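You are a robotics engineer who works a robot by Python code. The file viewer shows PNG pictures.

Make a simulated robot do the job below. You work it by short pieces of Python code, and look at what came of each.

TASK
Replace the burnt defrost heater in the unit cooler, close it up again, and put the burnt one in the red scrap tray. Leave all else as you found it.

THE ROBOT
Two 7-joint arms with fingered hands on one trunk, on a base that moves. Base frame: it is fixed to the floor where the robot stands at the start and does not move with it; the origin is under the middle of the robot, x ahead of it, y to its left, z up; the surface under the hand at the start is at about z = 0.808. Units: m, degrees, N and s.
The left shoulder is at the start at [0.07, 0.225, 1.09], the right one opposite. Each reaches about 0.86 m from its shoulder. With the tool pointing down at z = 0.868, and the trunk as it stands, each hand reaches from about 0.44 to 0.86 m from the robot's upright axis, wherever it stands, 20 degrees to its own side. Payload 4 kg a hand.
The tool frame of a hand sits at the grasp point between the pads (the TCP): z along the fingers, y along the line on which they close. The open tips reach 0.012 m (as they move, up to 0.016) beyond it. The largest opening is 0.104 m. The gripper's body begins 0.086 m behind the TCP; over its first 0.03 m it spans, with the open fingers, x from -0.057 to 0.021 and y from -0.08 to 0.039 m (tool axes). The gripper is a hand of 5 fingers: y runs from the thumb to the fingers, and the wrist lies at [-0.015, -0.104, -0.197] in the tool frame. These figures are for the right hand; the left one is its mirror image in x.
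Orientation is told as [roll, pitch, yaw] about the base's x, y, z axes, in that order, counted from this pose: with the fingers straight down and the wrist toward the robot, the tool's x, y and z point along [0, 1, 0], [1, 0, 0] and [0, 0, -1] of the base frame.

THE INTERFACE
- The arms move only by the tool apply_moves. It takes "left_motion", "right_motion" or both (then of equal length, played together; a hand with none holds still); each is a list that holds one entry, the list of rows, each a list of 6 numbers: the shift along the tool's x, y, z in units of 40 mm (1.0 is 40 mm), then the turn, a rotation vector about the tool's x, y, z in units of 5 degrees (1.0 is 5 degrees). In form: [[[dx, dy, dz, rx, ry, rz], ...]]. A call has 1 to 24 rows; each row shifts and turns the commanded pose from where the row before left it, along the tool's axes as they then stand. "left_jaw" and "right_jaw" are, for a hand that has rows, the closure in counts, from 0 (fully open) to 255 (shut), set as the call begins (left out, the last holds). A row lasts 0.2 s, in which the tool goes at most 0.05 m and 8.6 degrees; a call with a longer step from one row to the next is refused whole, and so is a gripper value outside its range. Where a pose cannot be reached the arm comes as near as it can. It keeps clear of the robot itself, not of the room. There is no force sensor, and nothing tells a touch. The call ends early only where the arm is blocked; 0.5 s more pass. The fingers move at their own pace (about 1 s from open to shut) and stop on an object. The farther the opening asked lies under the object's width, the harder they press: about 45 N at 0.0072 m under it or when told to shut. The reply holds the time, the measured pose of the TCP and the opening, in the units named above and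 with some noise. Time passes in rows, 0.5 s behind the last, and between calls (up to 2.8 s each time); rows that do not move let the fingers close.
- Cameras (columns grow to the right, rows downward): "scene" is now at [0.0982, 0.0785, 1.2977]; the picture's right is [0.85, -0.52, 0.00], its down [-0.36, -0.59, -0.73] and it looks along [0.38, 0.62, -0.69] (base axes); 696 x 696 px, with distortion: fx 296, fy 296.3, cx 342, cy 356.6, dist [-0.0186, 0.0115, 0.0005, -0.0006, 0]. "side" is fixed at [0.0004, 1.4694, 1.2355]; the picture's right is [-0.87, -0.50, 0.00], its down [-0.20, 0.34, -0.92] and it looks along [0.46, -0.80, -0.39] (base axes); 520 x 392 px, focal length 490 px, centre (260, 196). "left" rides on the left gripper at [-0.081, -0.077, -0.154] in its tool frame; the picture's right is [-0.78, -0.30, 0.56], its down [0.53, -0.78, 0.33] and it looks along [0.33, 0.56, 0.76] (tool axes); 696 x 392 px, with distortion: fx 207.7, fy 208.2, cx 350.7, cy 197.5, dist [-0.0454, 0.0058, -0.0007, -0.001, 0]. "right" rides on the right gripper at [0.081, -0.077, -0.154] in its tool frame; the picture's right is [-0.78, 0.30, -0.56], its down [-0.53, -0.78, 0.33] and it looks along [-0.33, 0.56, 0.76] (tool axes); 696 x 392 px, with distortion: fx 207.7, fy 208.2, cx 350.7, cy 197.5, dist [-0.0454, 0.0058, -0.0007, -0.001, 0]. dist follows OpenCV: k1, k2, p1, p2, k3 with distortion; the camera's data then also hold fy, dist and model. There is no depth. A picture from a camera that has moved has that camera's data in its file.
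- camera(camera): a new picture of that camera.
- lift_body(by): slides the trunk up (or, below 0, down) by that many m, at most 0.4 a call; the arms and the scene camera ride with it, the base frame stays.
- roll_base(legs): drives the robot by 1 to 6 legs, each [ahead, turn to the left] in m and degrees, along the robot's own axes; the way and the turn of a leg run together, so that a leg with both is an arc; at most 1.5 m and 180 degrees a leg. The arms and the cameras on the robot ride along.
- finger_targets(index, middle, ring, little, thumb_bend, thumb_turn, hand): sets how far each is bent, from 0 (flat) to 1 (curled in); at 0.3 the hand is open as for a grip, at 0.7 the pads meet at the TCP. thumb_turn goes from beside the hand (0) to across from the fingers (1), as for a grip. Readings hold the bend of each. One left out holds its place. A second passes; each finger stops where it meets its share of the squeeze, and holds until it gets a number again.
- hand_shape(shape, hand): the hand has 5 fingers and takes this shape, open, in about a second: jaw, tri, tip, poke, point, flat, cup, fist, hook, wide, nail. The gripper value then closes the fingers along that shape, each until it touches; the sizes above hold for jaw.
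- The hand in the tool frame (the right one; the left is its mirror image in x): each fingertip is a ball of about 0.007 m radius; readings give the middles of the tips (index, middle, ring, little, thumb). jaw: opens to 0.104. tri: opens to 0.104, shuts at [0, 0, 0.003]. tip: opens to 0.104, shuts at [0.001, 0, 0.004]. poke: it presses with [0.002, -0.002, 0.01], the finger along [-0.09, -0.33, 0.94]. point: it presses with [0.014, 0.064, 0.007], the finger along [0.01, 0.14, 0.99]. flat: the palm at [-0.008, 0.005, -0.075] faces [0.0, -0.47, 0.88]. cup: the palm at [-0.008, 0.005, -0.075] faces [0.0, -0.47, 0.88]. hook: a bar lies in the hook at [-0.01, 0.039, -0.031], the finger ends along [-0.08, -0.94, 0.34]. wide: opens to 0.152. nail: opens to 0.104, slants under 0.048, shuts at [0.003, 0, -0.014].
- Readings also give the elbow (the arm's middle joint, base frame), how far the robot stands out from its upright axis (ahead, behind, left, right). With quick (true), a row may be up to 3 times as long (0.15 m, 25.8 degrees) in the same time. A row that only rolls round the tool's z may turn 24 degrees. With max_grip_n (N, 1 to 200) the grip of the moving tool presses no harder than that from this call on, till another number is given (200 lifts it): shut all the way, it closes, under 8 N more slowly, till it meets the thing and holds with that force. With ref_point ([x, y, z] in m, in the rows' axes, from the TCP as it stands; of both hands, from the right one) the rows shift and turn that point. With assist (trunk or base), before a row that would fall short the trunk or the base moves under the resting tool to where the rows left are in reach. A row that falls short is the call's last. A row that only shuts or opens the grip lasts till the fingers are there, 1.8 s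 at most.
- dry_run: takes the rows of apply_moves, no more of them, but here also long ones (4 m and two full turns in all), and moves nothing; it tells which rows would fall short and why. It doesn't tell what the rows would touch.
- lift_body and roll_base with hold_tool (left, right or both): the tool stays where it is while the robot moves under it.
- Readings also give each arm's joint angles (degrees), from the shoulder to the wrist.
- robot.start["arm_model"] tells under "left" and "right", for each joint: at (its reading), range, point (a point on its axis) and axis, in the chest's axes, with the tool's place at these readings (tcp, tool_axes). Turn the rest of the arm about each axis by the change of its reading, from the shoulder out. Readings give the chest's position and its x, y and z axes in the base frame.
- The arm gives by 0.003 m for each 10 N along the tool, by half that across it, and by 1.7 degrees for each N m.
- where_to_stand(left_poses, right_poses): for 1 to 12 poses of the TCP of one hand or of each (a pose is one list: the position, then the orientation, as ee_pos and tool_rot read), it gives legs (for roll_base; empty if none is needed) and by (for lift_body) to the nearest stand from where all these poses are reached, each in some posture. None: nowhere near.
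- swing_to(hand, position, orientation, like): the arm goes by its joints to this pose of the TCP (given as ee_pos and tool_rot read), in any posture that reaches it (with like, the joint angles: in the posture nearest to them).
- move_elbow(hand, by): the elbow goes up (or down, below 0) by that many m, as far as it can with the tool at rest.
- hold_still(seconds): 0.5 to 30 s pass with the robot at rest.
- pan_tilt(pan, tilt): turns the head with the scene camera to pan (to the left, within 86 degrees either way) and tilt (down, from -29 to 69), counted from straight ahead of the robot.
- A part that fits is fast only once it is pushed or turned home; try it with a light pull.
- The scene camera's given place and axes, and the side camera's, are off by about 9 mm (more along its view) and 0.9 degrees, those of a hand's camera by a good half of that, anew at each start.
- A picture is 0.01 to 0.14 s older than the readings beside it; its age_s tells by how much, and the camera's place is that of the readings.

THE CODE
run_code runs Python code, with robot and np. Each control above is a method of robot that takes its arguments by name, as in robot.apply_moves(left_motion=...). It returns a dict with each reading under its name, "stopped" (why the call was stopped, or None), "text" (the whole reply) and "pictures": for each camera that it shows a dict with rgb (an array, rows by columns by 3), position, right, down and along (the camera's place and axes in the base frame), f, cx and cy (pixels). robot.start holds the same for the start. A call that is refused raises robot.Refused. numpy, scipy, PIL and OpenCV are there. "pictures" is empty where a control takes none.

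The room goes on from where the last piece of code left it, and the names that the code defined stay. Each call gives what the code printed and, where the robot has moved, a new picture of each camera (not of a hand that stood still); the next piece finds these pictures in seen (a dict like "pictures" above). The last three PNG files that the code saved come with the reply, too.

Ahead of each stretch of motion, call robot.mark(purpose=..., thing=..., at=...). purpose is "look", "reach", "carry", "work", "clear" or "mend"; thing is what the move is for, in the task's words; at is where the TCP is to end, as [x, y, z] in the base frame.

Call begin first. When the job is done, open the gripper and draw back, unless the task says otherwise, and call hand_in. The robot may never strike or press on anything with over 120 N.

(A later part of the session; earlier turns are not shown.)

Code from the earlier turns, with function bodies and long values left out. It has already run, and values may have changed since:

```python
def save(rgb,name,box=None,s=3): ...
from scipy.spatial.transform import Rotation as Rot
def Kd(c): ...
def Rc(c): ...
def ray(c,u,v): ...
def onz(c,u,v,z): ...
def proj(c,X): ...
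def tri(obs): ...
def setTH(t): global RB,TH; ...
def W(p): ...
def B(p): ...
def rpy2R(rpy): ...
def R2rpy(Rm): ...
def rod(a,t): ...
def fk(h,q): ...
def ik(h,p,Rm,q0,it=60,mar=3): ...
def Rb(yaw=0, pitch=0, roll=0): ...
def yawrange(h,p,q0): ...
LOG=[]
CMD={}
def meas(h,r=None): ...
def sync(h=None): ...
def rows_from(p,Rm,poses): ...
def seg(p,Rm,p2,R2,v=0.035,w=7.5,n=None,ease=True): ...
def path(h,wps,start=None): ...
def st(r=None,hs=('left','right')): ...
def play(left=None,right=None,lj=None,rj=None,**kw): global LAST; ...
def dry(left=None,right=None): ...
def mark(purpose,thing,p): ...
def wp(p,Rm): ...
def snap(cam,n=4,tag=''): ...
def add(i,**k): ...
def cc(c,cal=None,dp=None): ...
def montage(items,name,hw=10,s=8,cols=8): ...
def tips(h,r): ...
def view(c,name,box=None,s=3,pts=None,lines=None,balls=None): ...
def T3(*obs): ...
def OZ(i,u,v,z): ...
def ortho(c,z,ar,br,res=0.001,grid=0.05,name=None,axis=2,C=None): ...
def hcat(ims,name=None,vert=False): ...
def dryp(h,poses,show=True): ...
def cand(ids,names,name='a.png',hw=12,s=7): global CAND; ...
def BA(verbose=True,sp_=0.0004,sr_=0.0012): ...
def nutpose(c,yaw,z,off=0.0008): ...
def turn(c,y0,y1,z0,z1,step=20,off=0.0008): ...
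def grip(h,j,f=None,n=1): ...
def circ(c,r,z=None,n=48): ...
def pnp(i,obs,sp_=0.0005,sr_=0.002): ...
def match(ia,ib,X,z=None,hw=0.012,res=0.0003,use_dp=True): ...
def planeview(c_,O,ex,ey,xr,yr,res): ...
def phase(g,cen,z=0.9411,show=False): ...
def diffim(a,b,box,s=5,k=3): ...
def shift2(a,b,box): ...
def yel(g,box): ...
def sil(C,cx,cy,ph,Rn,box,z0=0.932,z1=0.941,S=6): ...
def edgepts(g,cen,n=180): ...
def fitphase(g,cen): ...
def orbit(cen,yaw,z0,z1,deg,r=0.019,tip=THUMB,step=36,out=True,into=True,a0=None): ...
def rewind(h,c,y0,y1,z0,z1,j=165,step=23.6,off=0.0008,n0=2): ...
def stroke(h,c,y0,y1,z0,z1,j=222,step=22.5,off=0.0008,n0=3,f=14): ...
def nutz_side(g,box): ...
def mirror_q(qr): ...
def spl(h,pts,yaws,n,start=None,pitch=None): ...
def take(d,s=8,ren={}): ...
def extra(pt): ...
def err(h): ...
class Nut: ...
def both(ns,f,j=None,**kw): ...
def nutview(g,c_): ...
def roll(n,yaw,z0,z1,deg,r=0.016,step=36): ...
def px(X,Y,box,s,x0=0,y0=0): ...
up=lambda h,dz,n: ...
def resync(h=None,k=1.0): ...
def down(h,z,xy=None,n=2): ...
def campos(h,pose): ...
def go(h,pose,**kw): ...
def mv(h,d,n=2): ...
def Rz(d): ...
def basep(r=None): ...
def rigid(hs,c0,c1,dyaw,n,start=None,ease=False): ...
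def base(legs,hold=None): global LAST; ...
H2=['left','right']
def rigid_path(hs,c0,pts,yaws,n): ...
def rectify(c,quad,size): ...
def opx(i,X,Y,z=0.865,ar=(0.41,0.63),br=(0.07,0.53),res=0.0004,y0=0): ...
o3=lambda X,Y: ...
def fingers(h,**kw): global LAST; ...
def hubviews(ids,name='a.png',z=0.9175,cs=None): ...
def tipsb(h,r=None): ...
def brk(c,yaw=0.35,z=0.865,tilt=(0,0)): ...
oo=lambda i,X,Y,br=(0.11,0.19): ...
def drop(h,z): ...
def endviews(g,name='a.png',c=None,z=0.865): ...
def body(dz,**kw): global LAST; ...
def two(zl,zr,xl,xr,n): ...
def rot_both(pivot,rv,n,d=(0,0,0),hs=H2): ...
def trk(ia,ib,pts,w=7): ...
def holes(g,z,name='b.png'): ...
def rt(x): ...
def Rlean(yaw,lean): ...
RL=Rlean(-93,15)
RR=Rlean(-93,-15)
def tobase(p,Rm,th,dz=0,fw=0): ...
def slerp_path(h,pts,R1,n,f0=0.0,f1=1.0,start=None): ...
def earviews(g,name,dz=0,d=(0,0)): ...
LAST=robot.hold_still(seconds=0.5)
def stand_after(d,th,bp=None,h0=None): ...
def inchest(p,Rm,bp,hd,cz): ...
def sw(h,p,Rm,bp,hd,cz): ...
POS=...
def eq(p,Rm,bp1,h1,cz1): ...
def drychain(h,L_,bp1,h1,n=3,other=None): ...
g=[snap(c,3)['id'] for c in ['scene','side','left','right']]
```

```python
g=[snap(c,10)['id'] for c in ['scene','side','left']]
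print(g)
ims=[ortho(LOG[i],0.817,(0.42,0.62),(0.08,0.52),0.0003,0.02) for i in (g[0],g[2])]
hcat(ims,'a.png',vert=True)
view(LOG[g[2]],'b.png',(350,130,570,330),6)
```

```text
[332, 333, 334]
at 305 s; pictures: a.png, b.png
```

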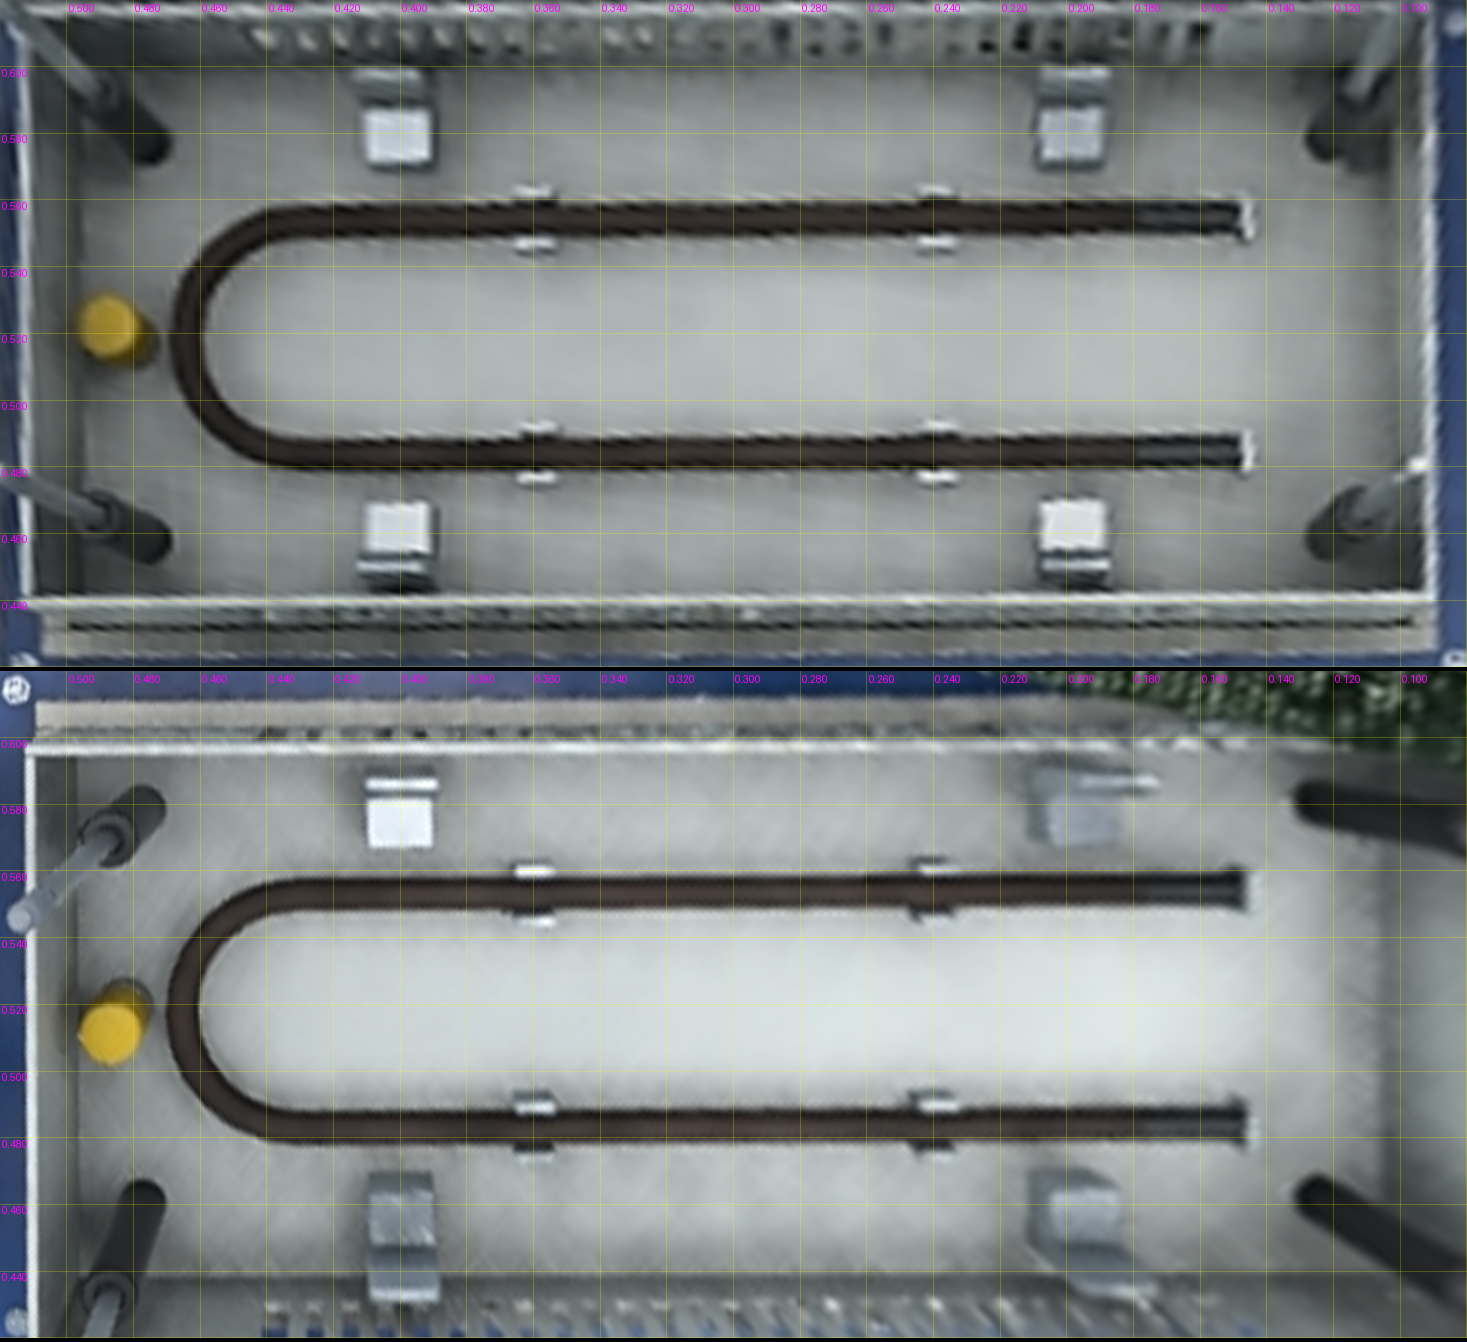

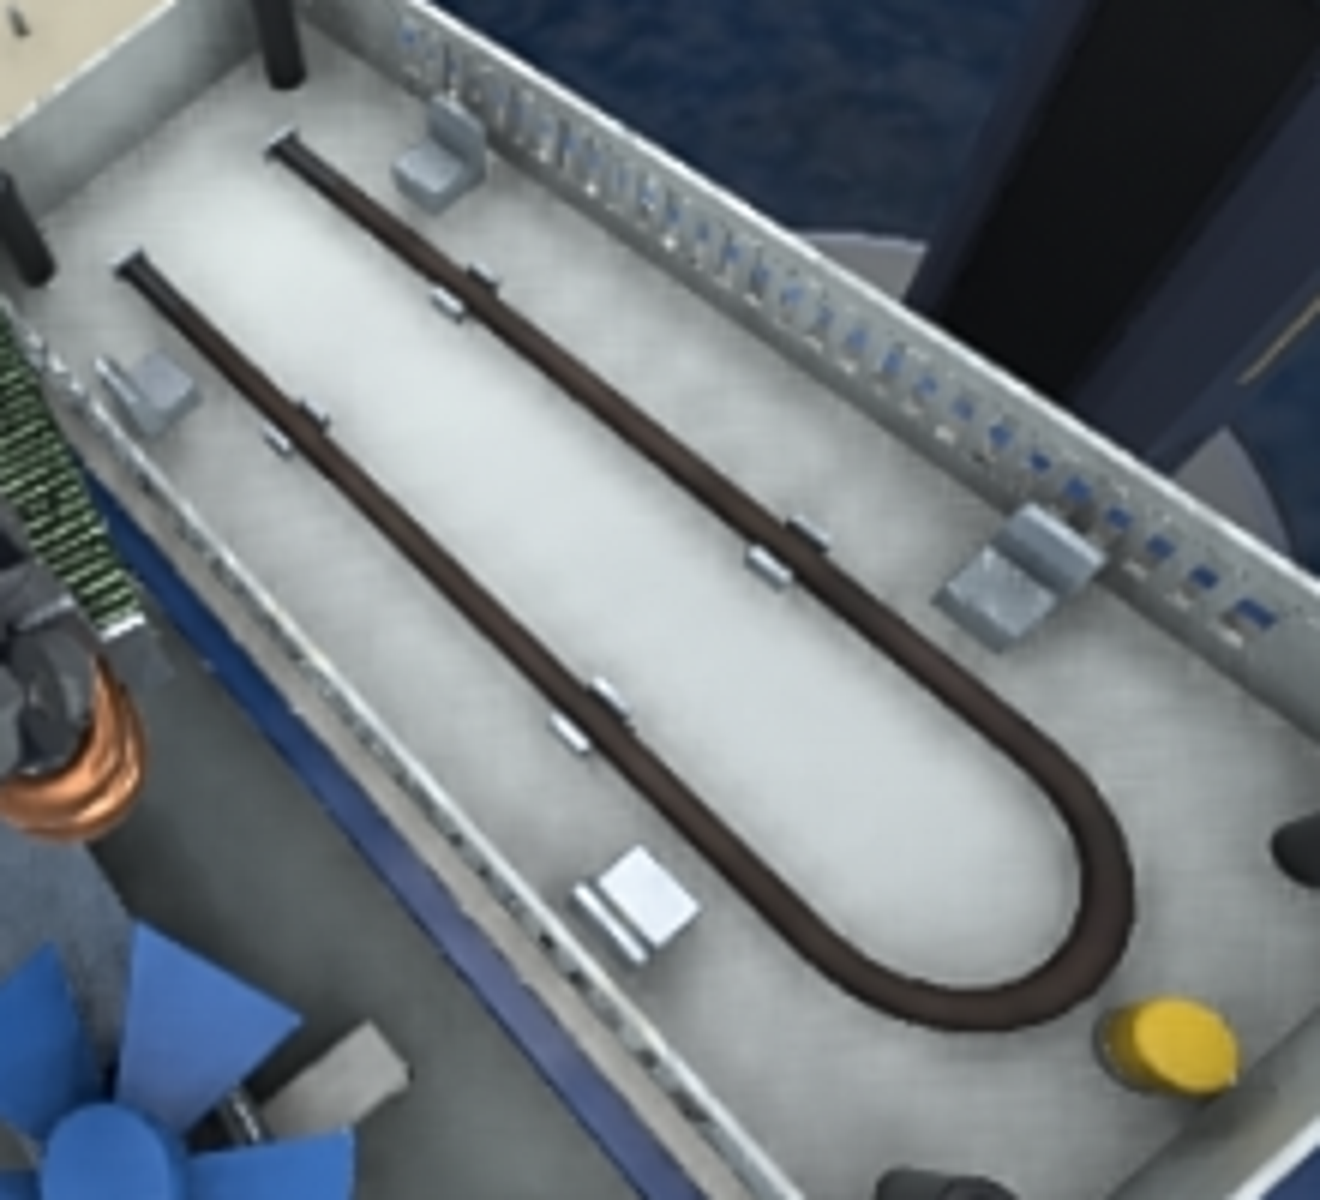

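```python
c0=(CMD['left'][0]+CMD['right'][0])/2
dyaw=-93-Rot.from_matrix(CMD['left'][1]@RL.T).as_euler('xyz',degrees=True)[2]+93
print(c0,dyaw)
P=rigid_path(H2,c0,[(0.615,-0.12,c0[2])],[dyaw],14)
r=dry(**P)
if 'every row is in reach' in r['text']:
    play(**P)
    st()
    body(-0.135)
    st()
    g=[snap(c,3)['id'] for c in ['scene','side','left','right']]
    print(g)
    view(LOG[g[1]],'b.png',(200,60,400,200),5)
```

```text
[0.6676 0.1895 1.0032] 12.299999999999997
every row is in reach
left fingertips at the last pose, as now bent (base frame): [[0.518, 0.227, 1.0], [0.54, 0.245, 1.058], [0.556, 0.253, 1.06], [0.567, 0.259, 1.061], [0.516, 0.24, 1.001]]
right fingertips at the last pose, as now bent (base frame): [[0.715, 0.015, 0.999], [0.688, 0.012, 1.056], [0.671, 0.006, 1.059], [0.659, 0.004, 1.06], [0.71, 0.025, 1.0]]
left p [0.5685 0.015  1.0025] rpy [-15.4  -0.7 -93. ] err mm [ 0.  -2.5 -0.7] deg [ 0.1  0.4 -0.1] gap 0.0001 q [66.0, 3.3, -94.2, 79.4, 86.9, -44.0, -6.6]
right p [ 0.6622 -0.2593  1.0021] rpy [ 15.5   1.1 -92.8] err mm [ 0.7 -1.8 -1.1] deg [ 0.3 -0.5  0.1] gap 0.0005 q [88.3, 58.4, -123.0, 96.9, -136.4, 70.5, -34.3]
t 308.8 stopped None chest [0.2181 0.2817 1.3828] base [0.0931, 0.347, 10.7]
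left p [0.5696 0.0163 0.8688] rpy [-15.4  -0.7 -93. ] err mm [ 1.1 -1.2  0.6] deg [ 0.1  0.4 -0.1] gap 0.0001 q [66.2, 3.4, -94.2, 79.6, 87.0, -44.1, -6.5]
right p [ 0.6625 -0.2587  0.8682] rpy [ 15.6   1.1 -92.8] err mm [ 1.  -1.2 -0. ] deg [ 0.3 -0.6  0.1] gap 0.0005 q [88.5, 58.4, -123.1, 97.0, -136.2, 70.6, -34.3]
t 310.9 stopped None chest [0.2181 0.2809 1.2469] base [0.0932, 0.347, 10.7]
[335, 336, 337, 338]
at 311 s; pictures: scene, right, left, side, b.png
```

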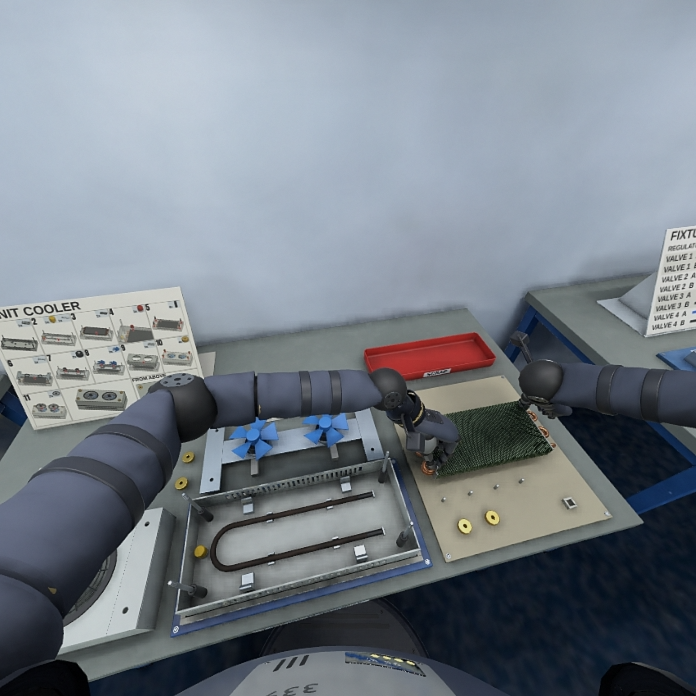

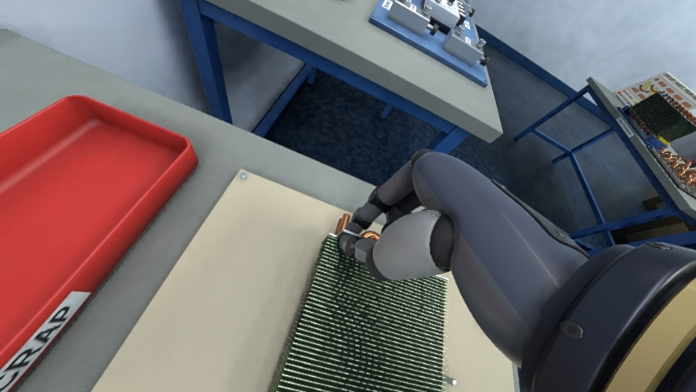

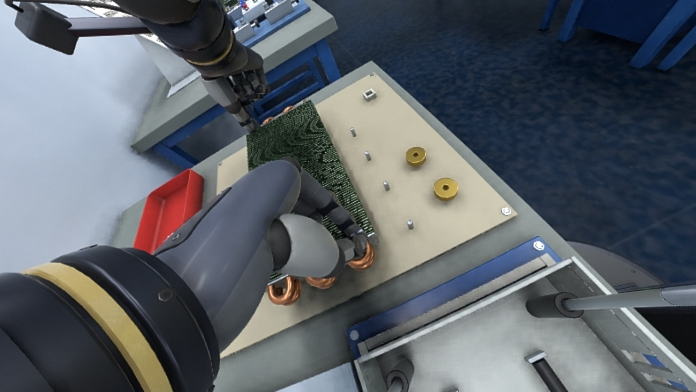

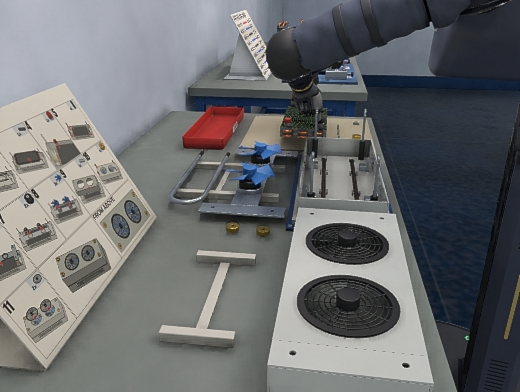

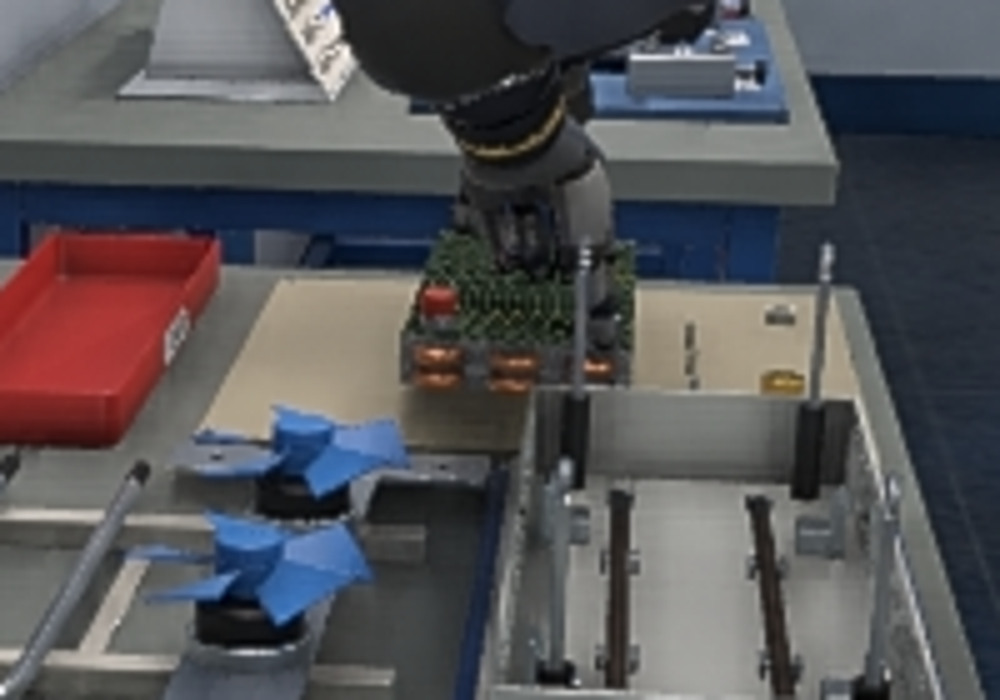

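```python
body(-0.019)
st()
g2=[snap(c,3)['id'] for c in ['scene','side','left','right']]
print(g2)
hcat([view(LOG[g[1]],None,(270,95,340,150),8),view(LOG[g2[1]],None,(270,95,340,150),8)],'a.png')
hcat([hcat([view(LOG[i],None,(255,215,395,315),5) for i in (g[2],g2[2])]),hcat([view(LOG[i],None,(280,195,420,295),5) for i in (g[3],g2[3])])],'b.png',vert=True)
```

```text
left p [0.569  0.0151 0.8491] rpy [-15.4  -0.7 -93. ] err mm [ 0.5 -2.4 -0.1] deg [ 0.1  0.4 -0.1] gap 0.0001 q [66.2, 3.4, -94.3, 79.6, 86.9, -43.9, -6.5]
right p [ 0.6624 -0.2589  0.8475] rpy [ 15.6   1.1 -92.8] err mm [ 0.9 -1.4 -1.7] deg [ 0.3 -0.6  0.1] gap 0.0004 q [88.5, 58.3, -123.2, 96.8, -136.2, 70.5, -34.2]
t 311.9 stopped None chest [0.2195 0.2821 1.2287] base [0.0932, 0.347, 10.7]
[339, 340, 341, 342]
at 312 s; pictures: scene, right, left, side, a.png, b.png
```

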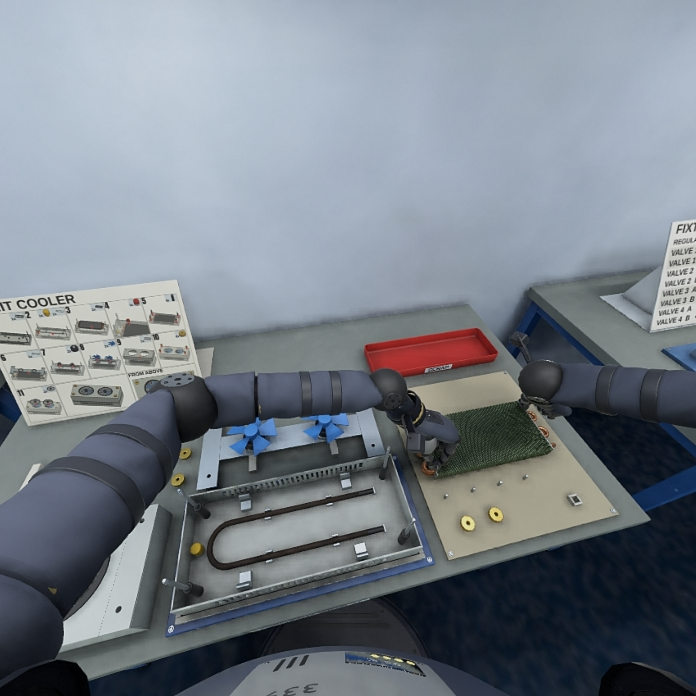

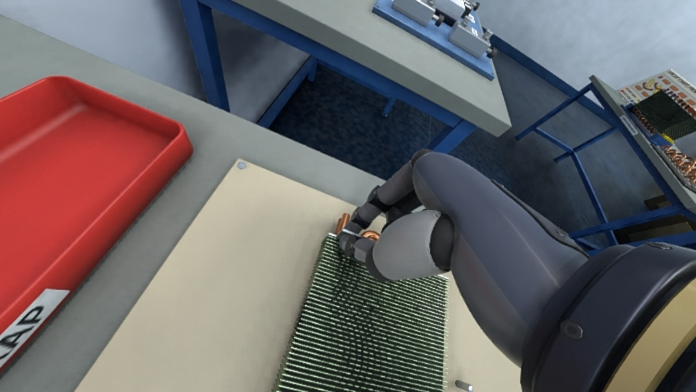

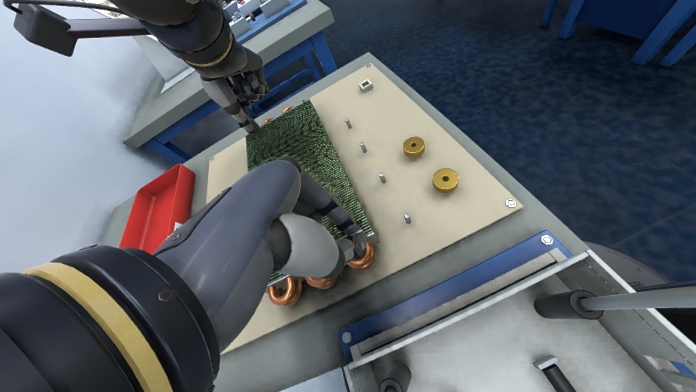

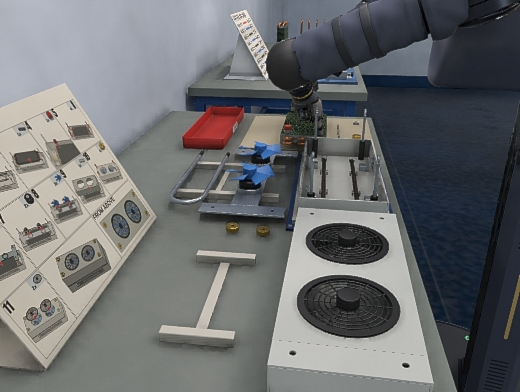

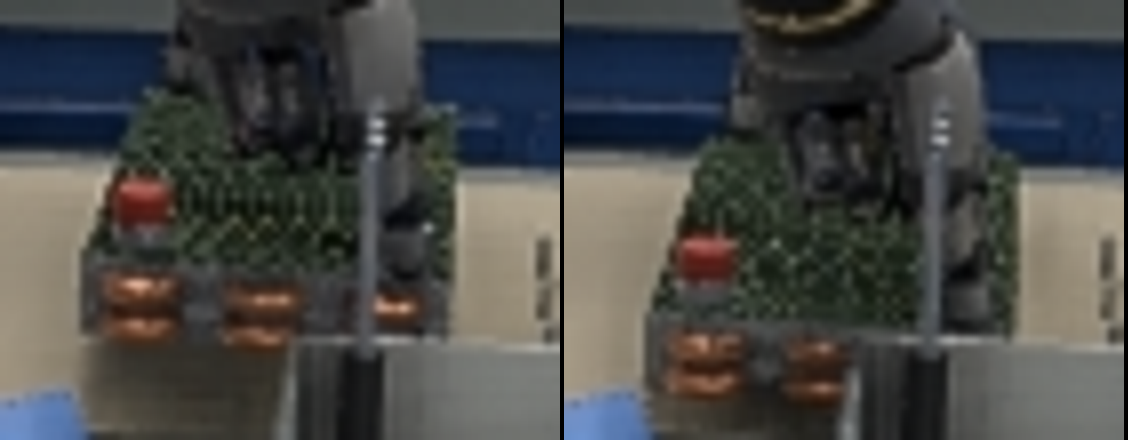

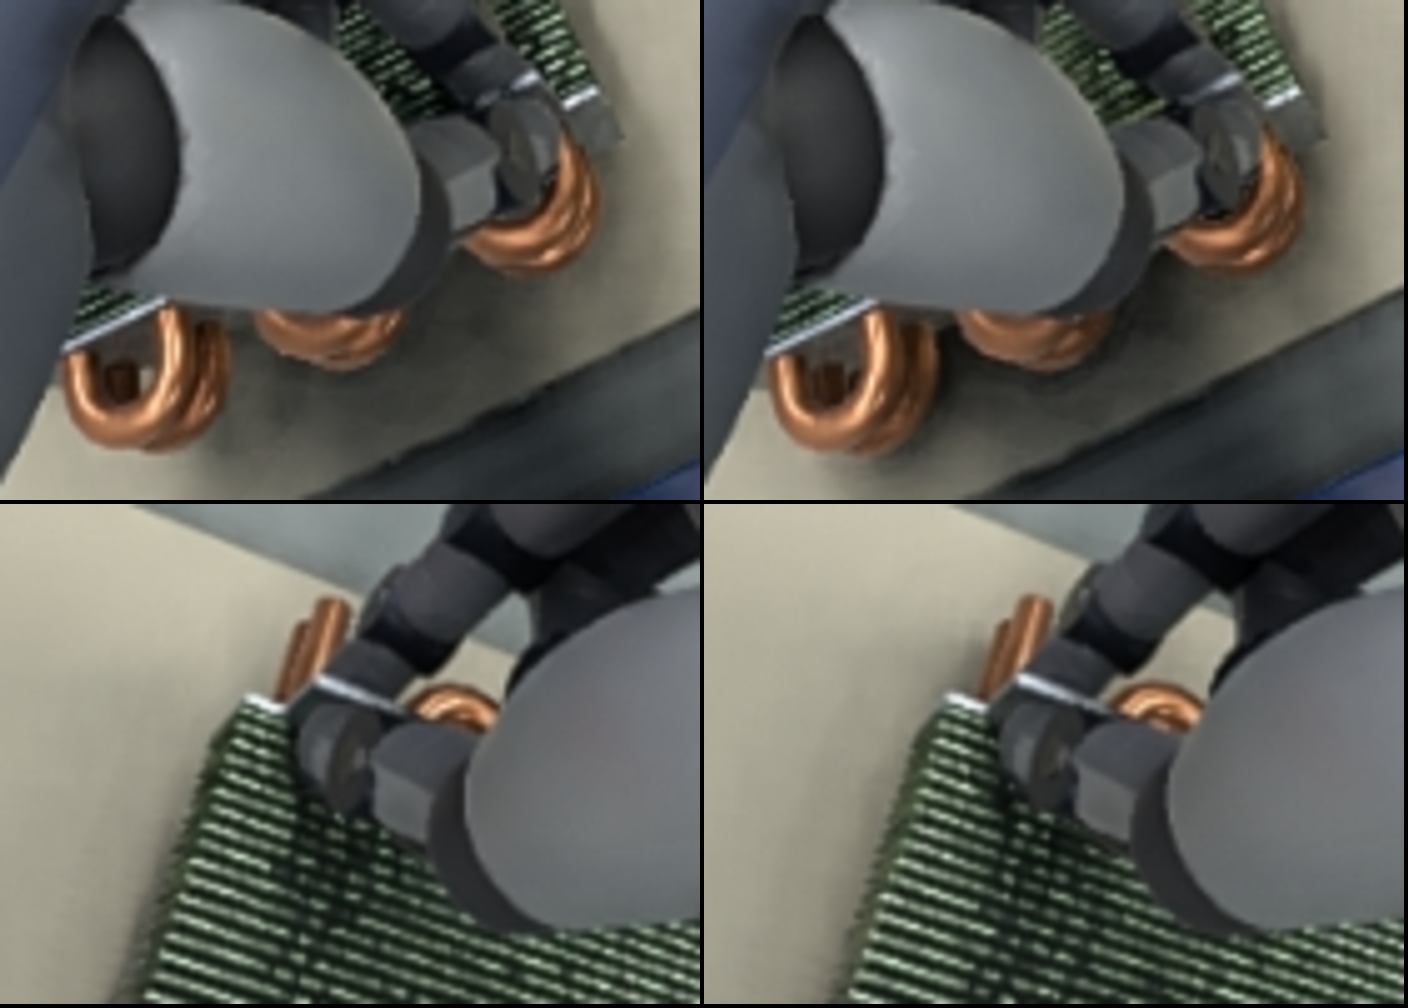

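```python
for box in [(265,270,305,305),(355,228,382,255),(300,100,320,125)]:
    print('L',box,shift2(LOG[g[2]],LOG[g2[2]],box))
for box in [(322,212,352,242),(362,228,382,243),(430,270,450,300)]:
    print('R',box,shift2(LOG[g[3]],LOG[g2[3]],box))
print(shift2(LOG[g[1]],LOG[g2[1]],(282,115,295,140)))
```

```text
L (265, 270, 305, 305) [0.45 0.58]
L (355, 228, 382, 255) [-0.34 -0.09]
L (300, 100, 320, 125) [-0.91 -0.19]
R (322, 212, 352, 242) [-0.43 -0.14]
R (362, 228, 382, 243) [-0.19 -0.54]
R (430, 270, 450, 300) [ 1.13 -0.41]
[1.38 1.2 ]
at 312 s; pictures: none, as the robot has not moved
```

```python
COIL_DOWN=dict(CMD);COIL_DOWN_G=g2;STAND1=basep()
pl,pr=CMD['left'][0],CMD['right'][0]
PL_=slerp_path('left',[pl+[0,0,0.05],pl+[0.01,0.03,0.125],(0.60,0.25,1.02),(0.60,0.63,1.04)],CMD['left'][1],22)
HY=0.35
PR_=slerp_path('right',[pr+[0,0,0.05],pr+[-0.005,0.03,0.12],(0.60,0.03,1.0),(0.535,0.24,0.98),(0.5188,0.3156,0.92)],Rb(HY),22,f0=0.12,f1=0.92)
for P in (PL_,PR_): print(max(np.linalg.norm(a[0]-b[0]) for a,b in zip(P,P[1:])))
r=dry(left=PL_,right=PR_)
```

```text
0.03723552373116308
0.037717823468552444
every row is in reach
left fingertips at the last pose, as now bent (base frame): [[0.309, 0.805, 1.037], [0.331, 0.821, 1.095], [0.347, 0.83, 1.098], [0.359, 0.836, 1.098], [0.307, 0.816, 1.039]]
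right fingertips at the last pose, as now bent (base frame): [[0.358, 0.493, 0.918], [0.357, 0.479, 0.978], [0.362, 0.464, 0.986], [0.365, 0.452, 0.99], [0.349, 0.487, 0.918]]
at 312 s; pictures: scene, side
```

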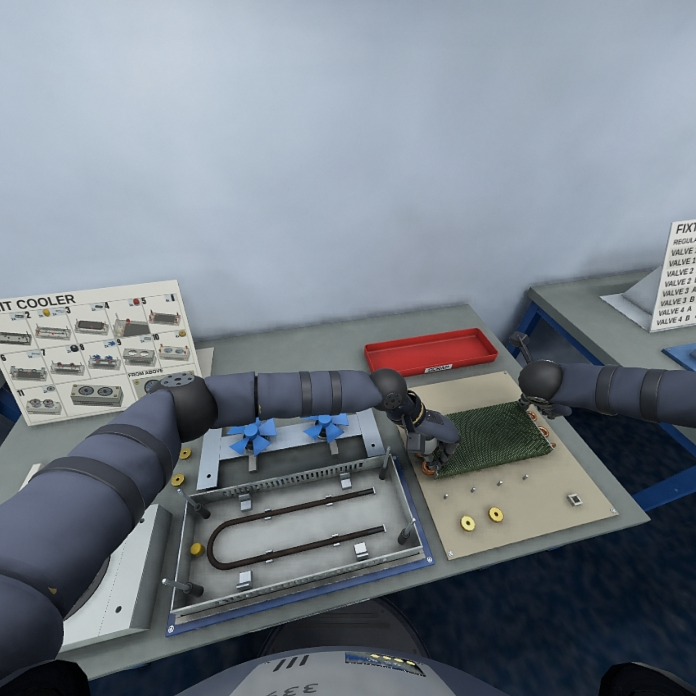

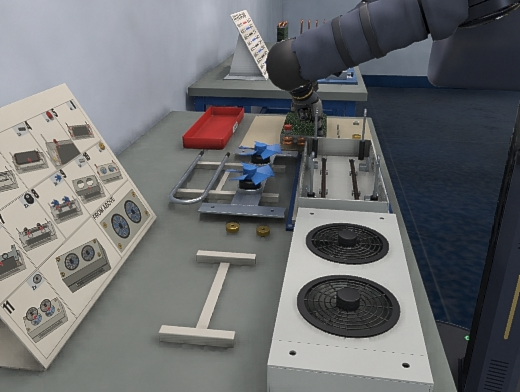

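```python
mark('clear','coil',pr+[0,0,0.05])
play(left=[CMD['left']],right=[CMD['right']],lj=192,rj=192)
g3=[snap(c,3)['id'] for c in ['scene','side','left','right']];COIL_REL_G=g3
print(g3);st()
hcat([hcat([view(LOG[i],None,(255,215,395,315),5) for i in (g2[2],g3[2])]),hcat([view(LOG[i],None,(280,195,420,295),5) for i in (g2[3],g3[3])])],'b.png',vert=True)
mark('reach','burnt defrost heater',(0.5188,0.3156,0.823))
if play(left=PL_,right=PR_):
    LAST=robot.hand_shape(shape='tri',hand='right')
    st();print(LAST['right_fingertips']);print(tipsb('right'))
    g=[snap(c,4)['id'] for c in ['scene','side','left','right']];print(g)
```

```text
[343, 344, 345, 346]
left p [0.5699 0.0158 0.8494] rpy [-15.4  -0.7 -93. ] err mm [ 1.4 -1.7  0.2] deg [ 0.1  0.4 -0.1] gap 0.0268 q [66.2, 3.3, -94.3, 79.4, 87.0, -44.0, -6.6]
right p [ 0.6627 -0.2578  0.8482] rpy [ 15.6   1.1 -92.8] err mm [ 1.2 -0.3 -1. ] deg [ 0.3 -0.6  0.1] gap 0.0271 q [88.4, 58.3, -123.2, 96.7, -136.3, 70.3, -34.2]
t 314.1 stopped None chest [0.2196 0.2822 1.2287] base [0.0932, 0.347, 10.7]
left p [0.5998 0.6279 1.0398] rpy [-15.2  -0.8 -93. ] err mm [-0.2 -2.1 -0.2] deg [-0.   0.2 -0.1] gap 0.0268 q [70.6, 99.2, -73.4, 106.2, 132.4, -89.0, -70.1]
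right p [0.5178 0.3127 0.9215] rpy [ 0.3 -0.4  0.6] err mm [-1.  -2.9  1.5] deg [ 0.3 -0.4  0.3] gap 0.0952 q [84.3, -6.6, -110.0, 127.4, -137.5, 99.7, -55.3]
t 320.1 stopped None chest [0.2187 0.2816 1.225 ] base [0.0931, 0.347, 10.7]
[[0.0074, 0.0571, 0.0029], [-0.0087, 0.0539, 0.0043], [-0.0254, -0.0071, -0.0546], [-0.036, -0.0079, -0.0615], [-0.0003, -0.0588, 0.0019]]
[[0.5749 0.3207 0.919 ]
 [0.5718 0.3046 0.9175]
 [0.5106 0.2869 0.9759]
 [0.5099 0.2763 0.9828]
 [0.459  0.3118 0.9192]]
[347, 348, 349, 350]
at 320 s; pictures: scene, right, left, side, b.png
```

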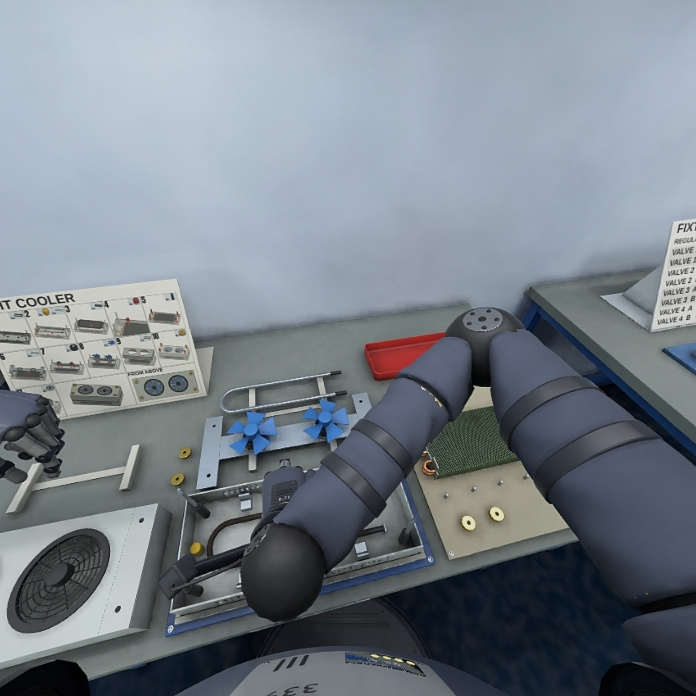

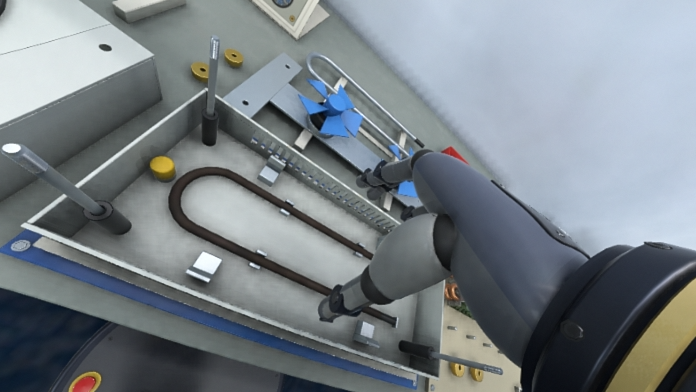

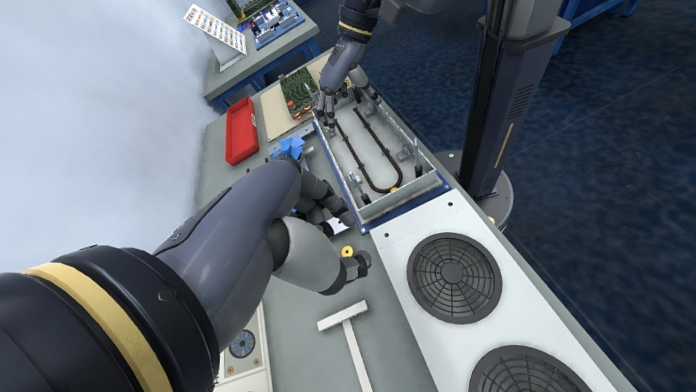

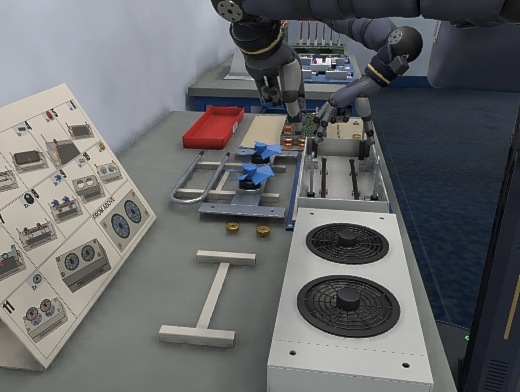

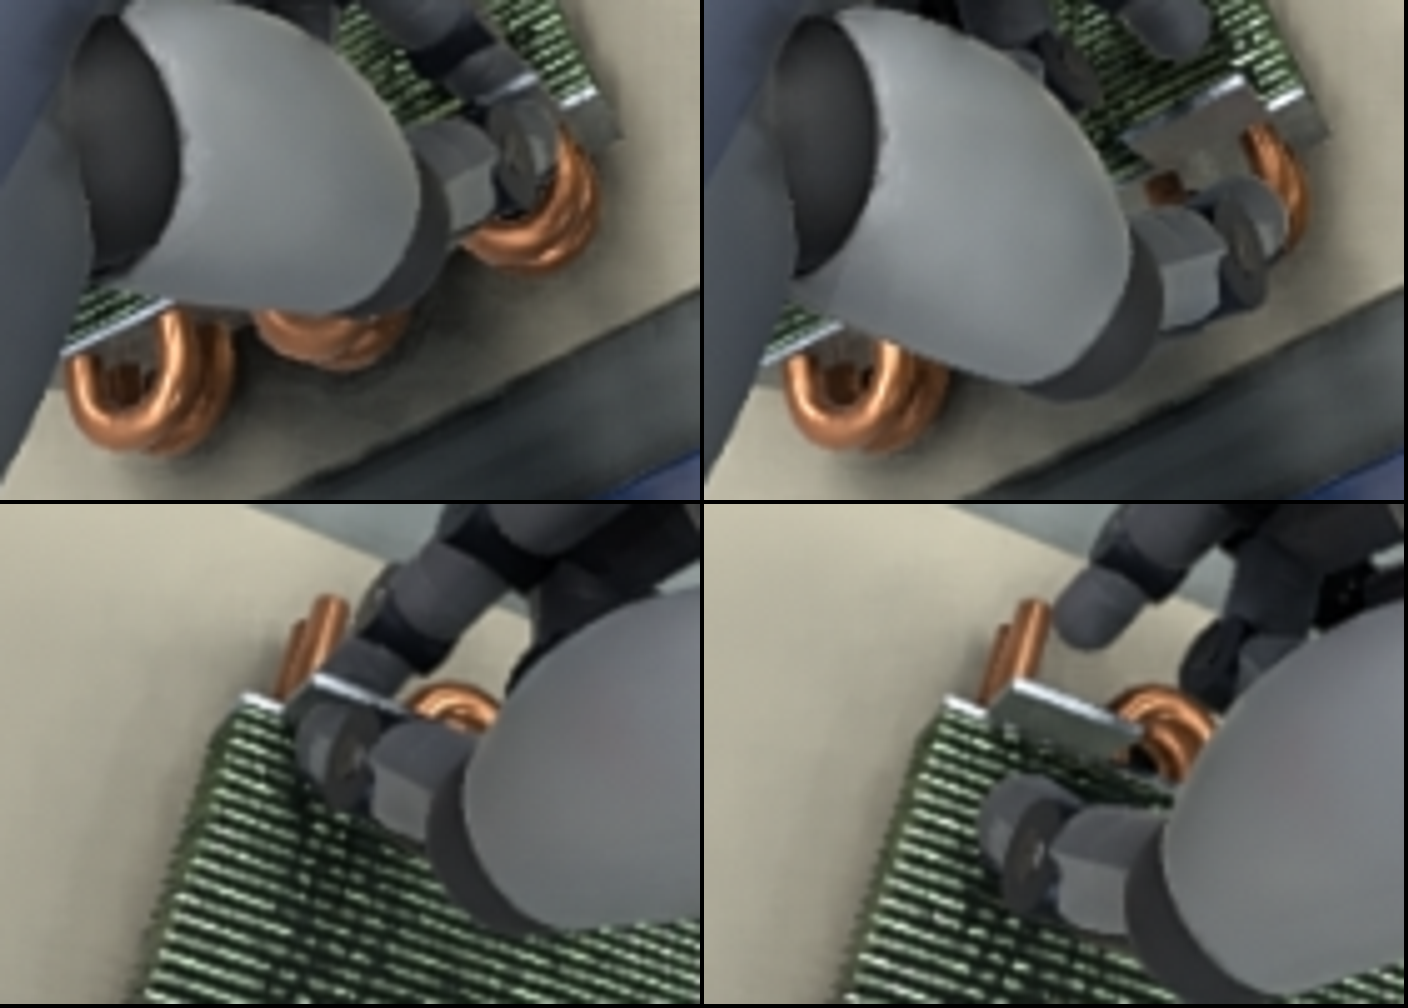

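```python
def heater(c,z,yaw=0.0,r=0.0):
    "centre line; c = (a of mid line, b of the open ends)"
    t=np.linspace(-90,90,19)*np.pi/180;R_=0.035+r
    P=np.array([[-R_,0]]+[[R_*np.sin(x),0.2825+R_*np.cos(x)] for x in t]+[[R_,0]])
    P=np.c_[P,np.zeros(len(P))]-[0,0.168,0]
    return P@Rz(yaw).T+[c[0],c[1]+0.168,z]
ims=[ortho(LOG[i],0.8165,(0.44,0.60),(0.12,0.50),0.00028,0.02) for i in (332,334,350)]
hcat(ims,'a.png',vert=True)
view(LOG[350],'b.png',(140,130,420,360),5,lines=[heater((0.5188,0.1475),0.8165,0.35)])
```

```text
at 320 s; pictures: a.png, b.png
```

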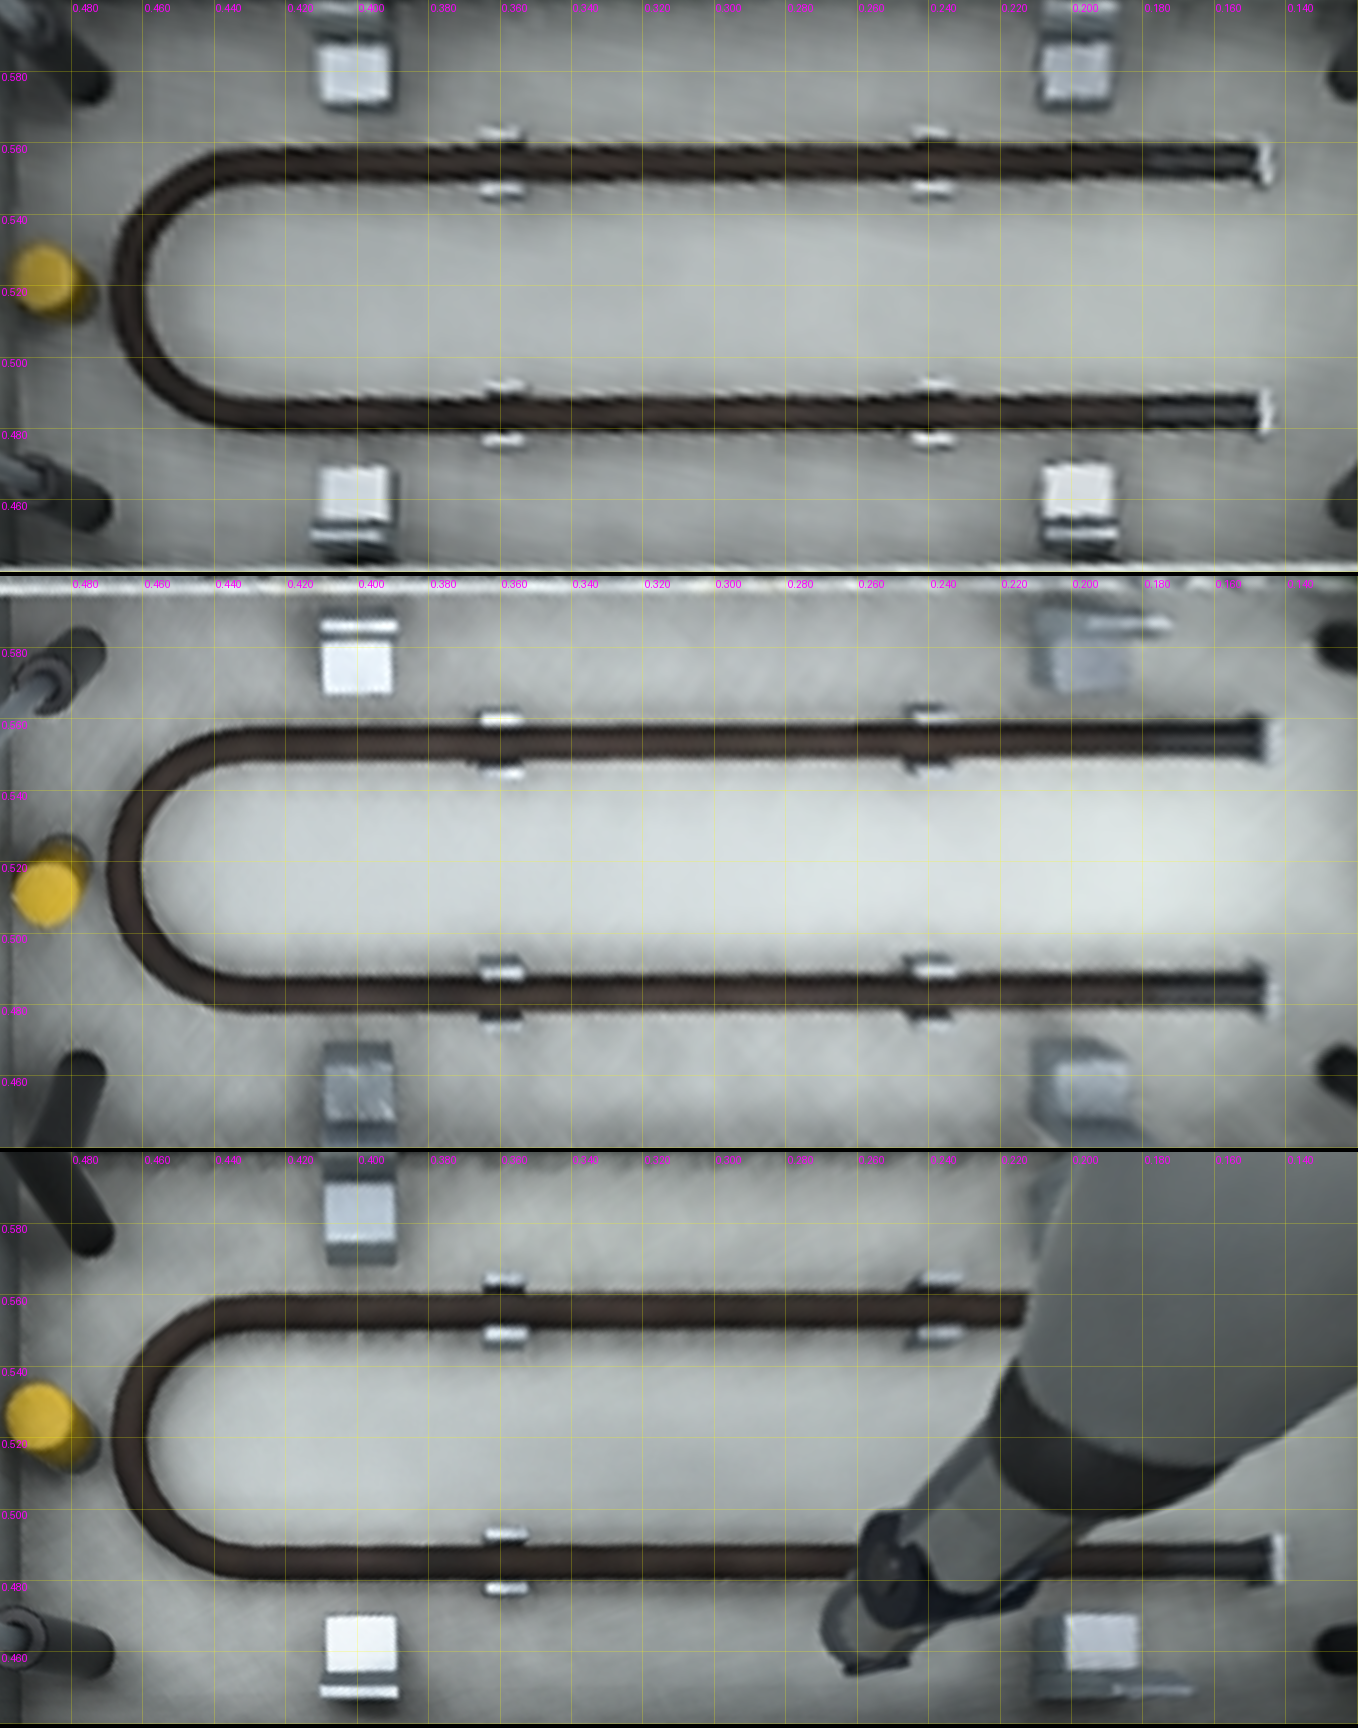

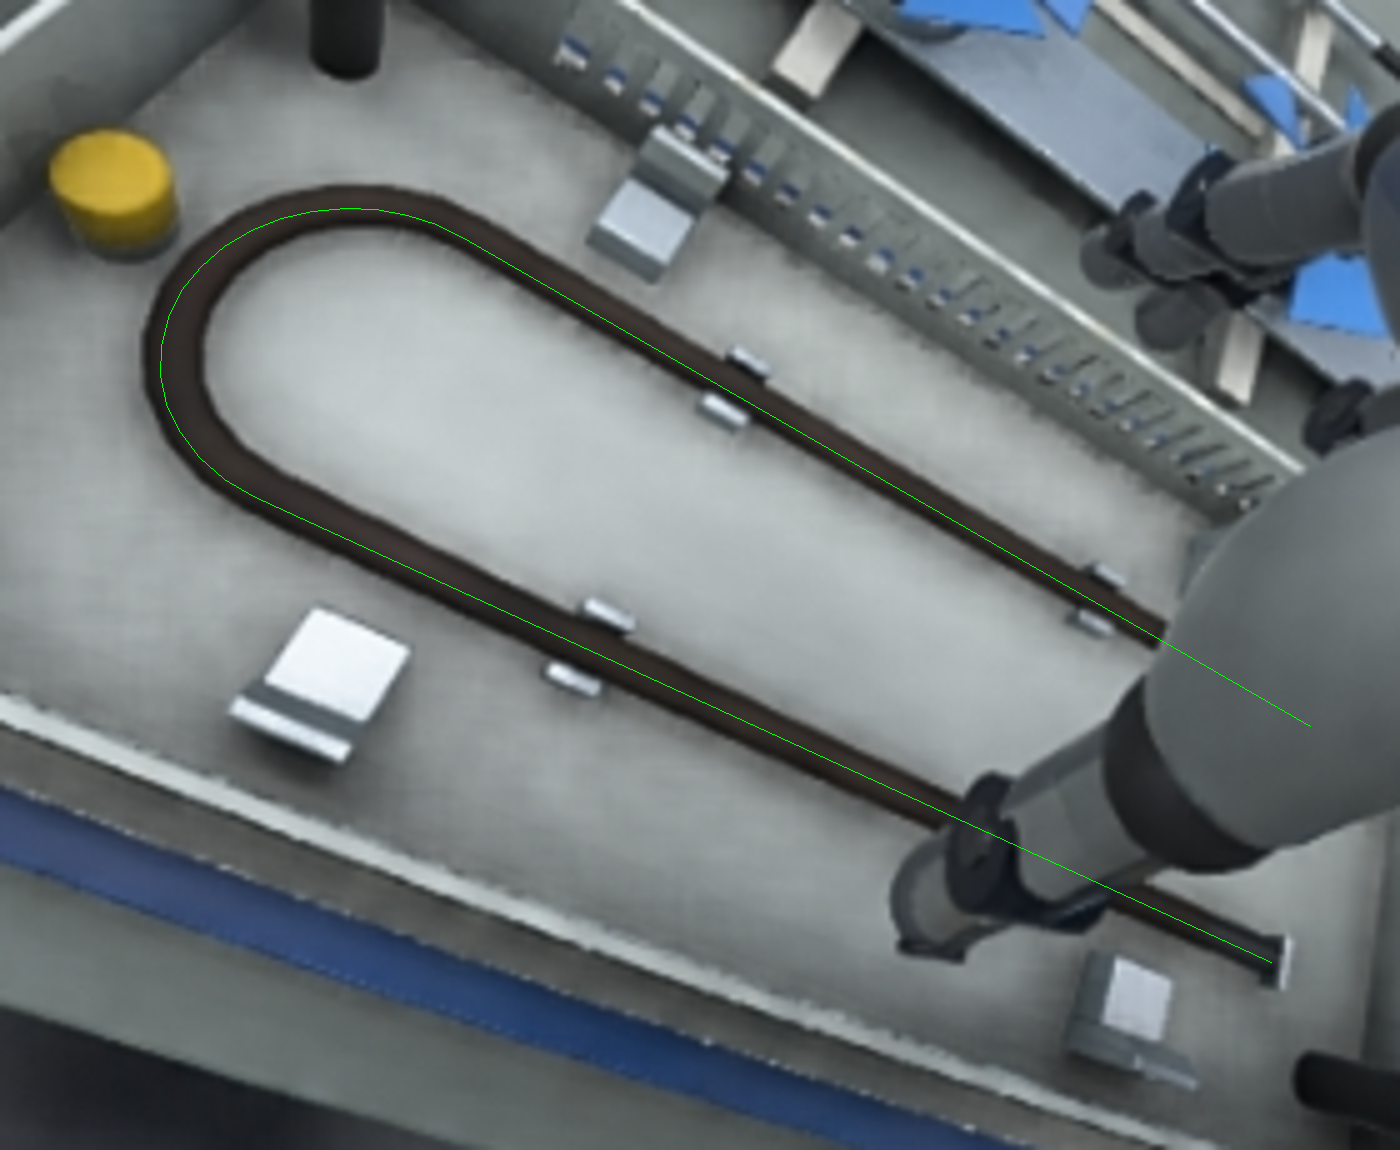

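```python
def avgpose(h,n=8):
    ps=[];Rs=[]
    for i in range(n):
        r=robot.camera(camera='side')
        if h+'_ee_pos' not in r: print(r.keys());return
        p,Rm=meas(h,r);ps.append(p);Rs.append(Rm)
    return np.mean(ps,0),Rot.from_matrix(Rs).mean().as_matrix(),np.std(ps,0)
o=avgpose('right');print(o)
```

```text
dict_keys(['stopped', 'text', 'taken', 'pictures'])
None
at 320 s; pictures: none, as the robot has not moved
```

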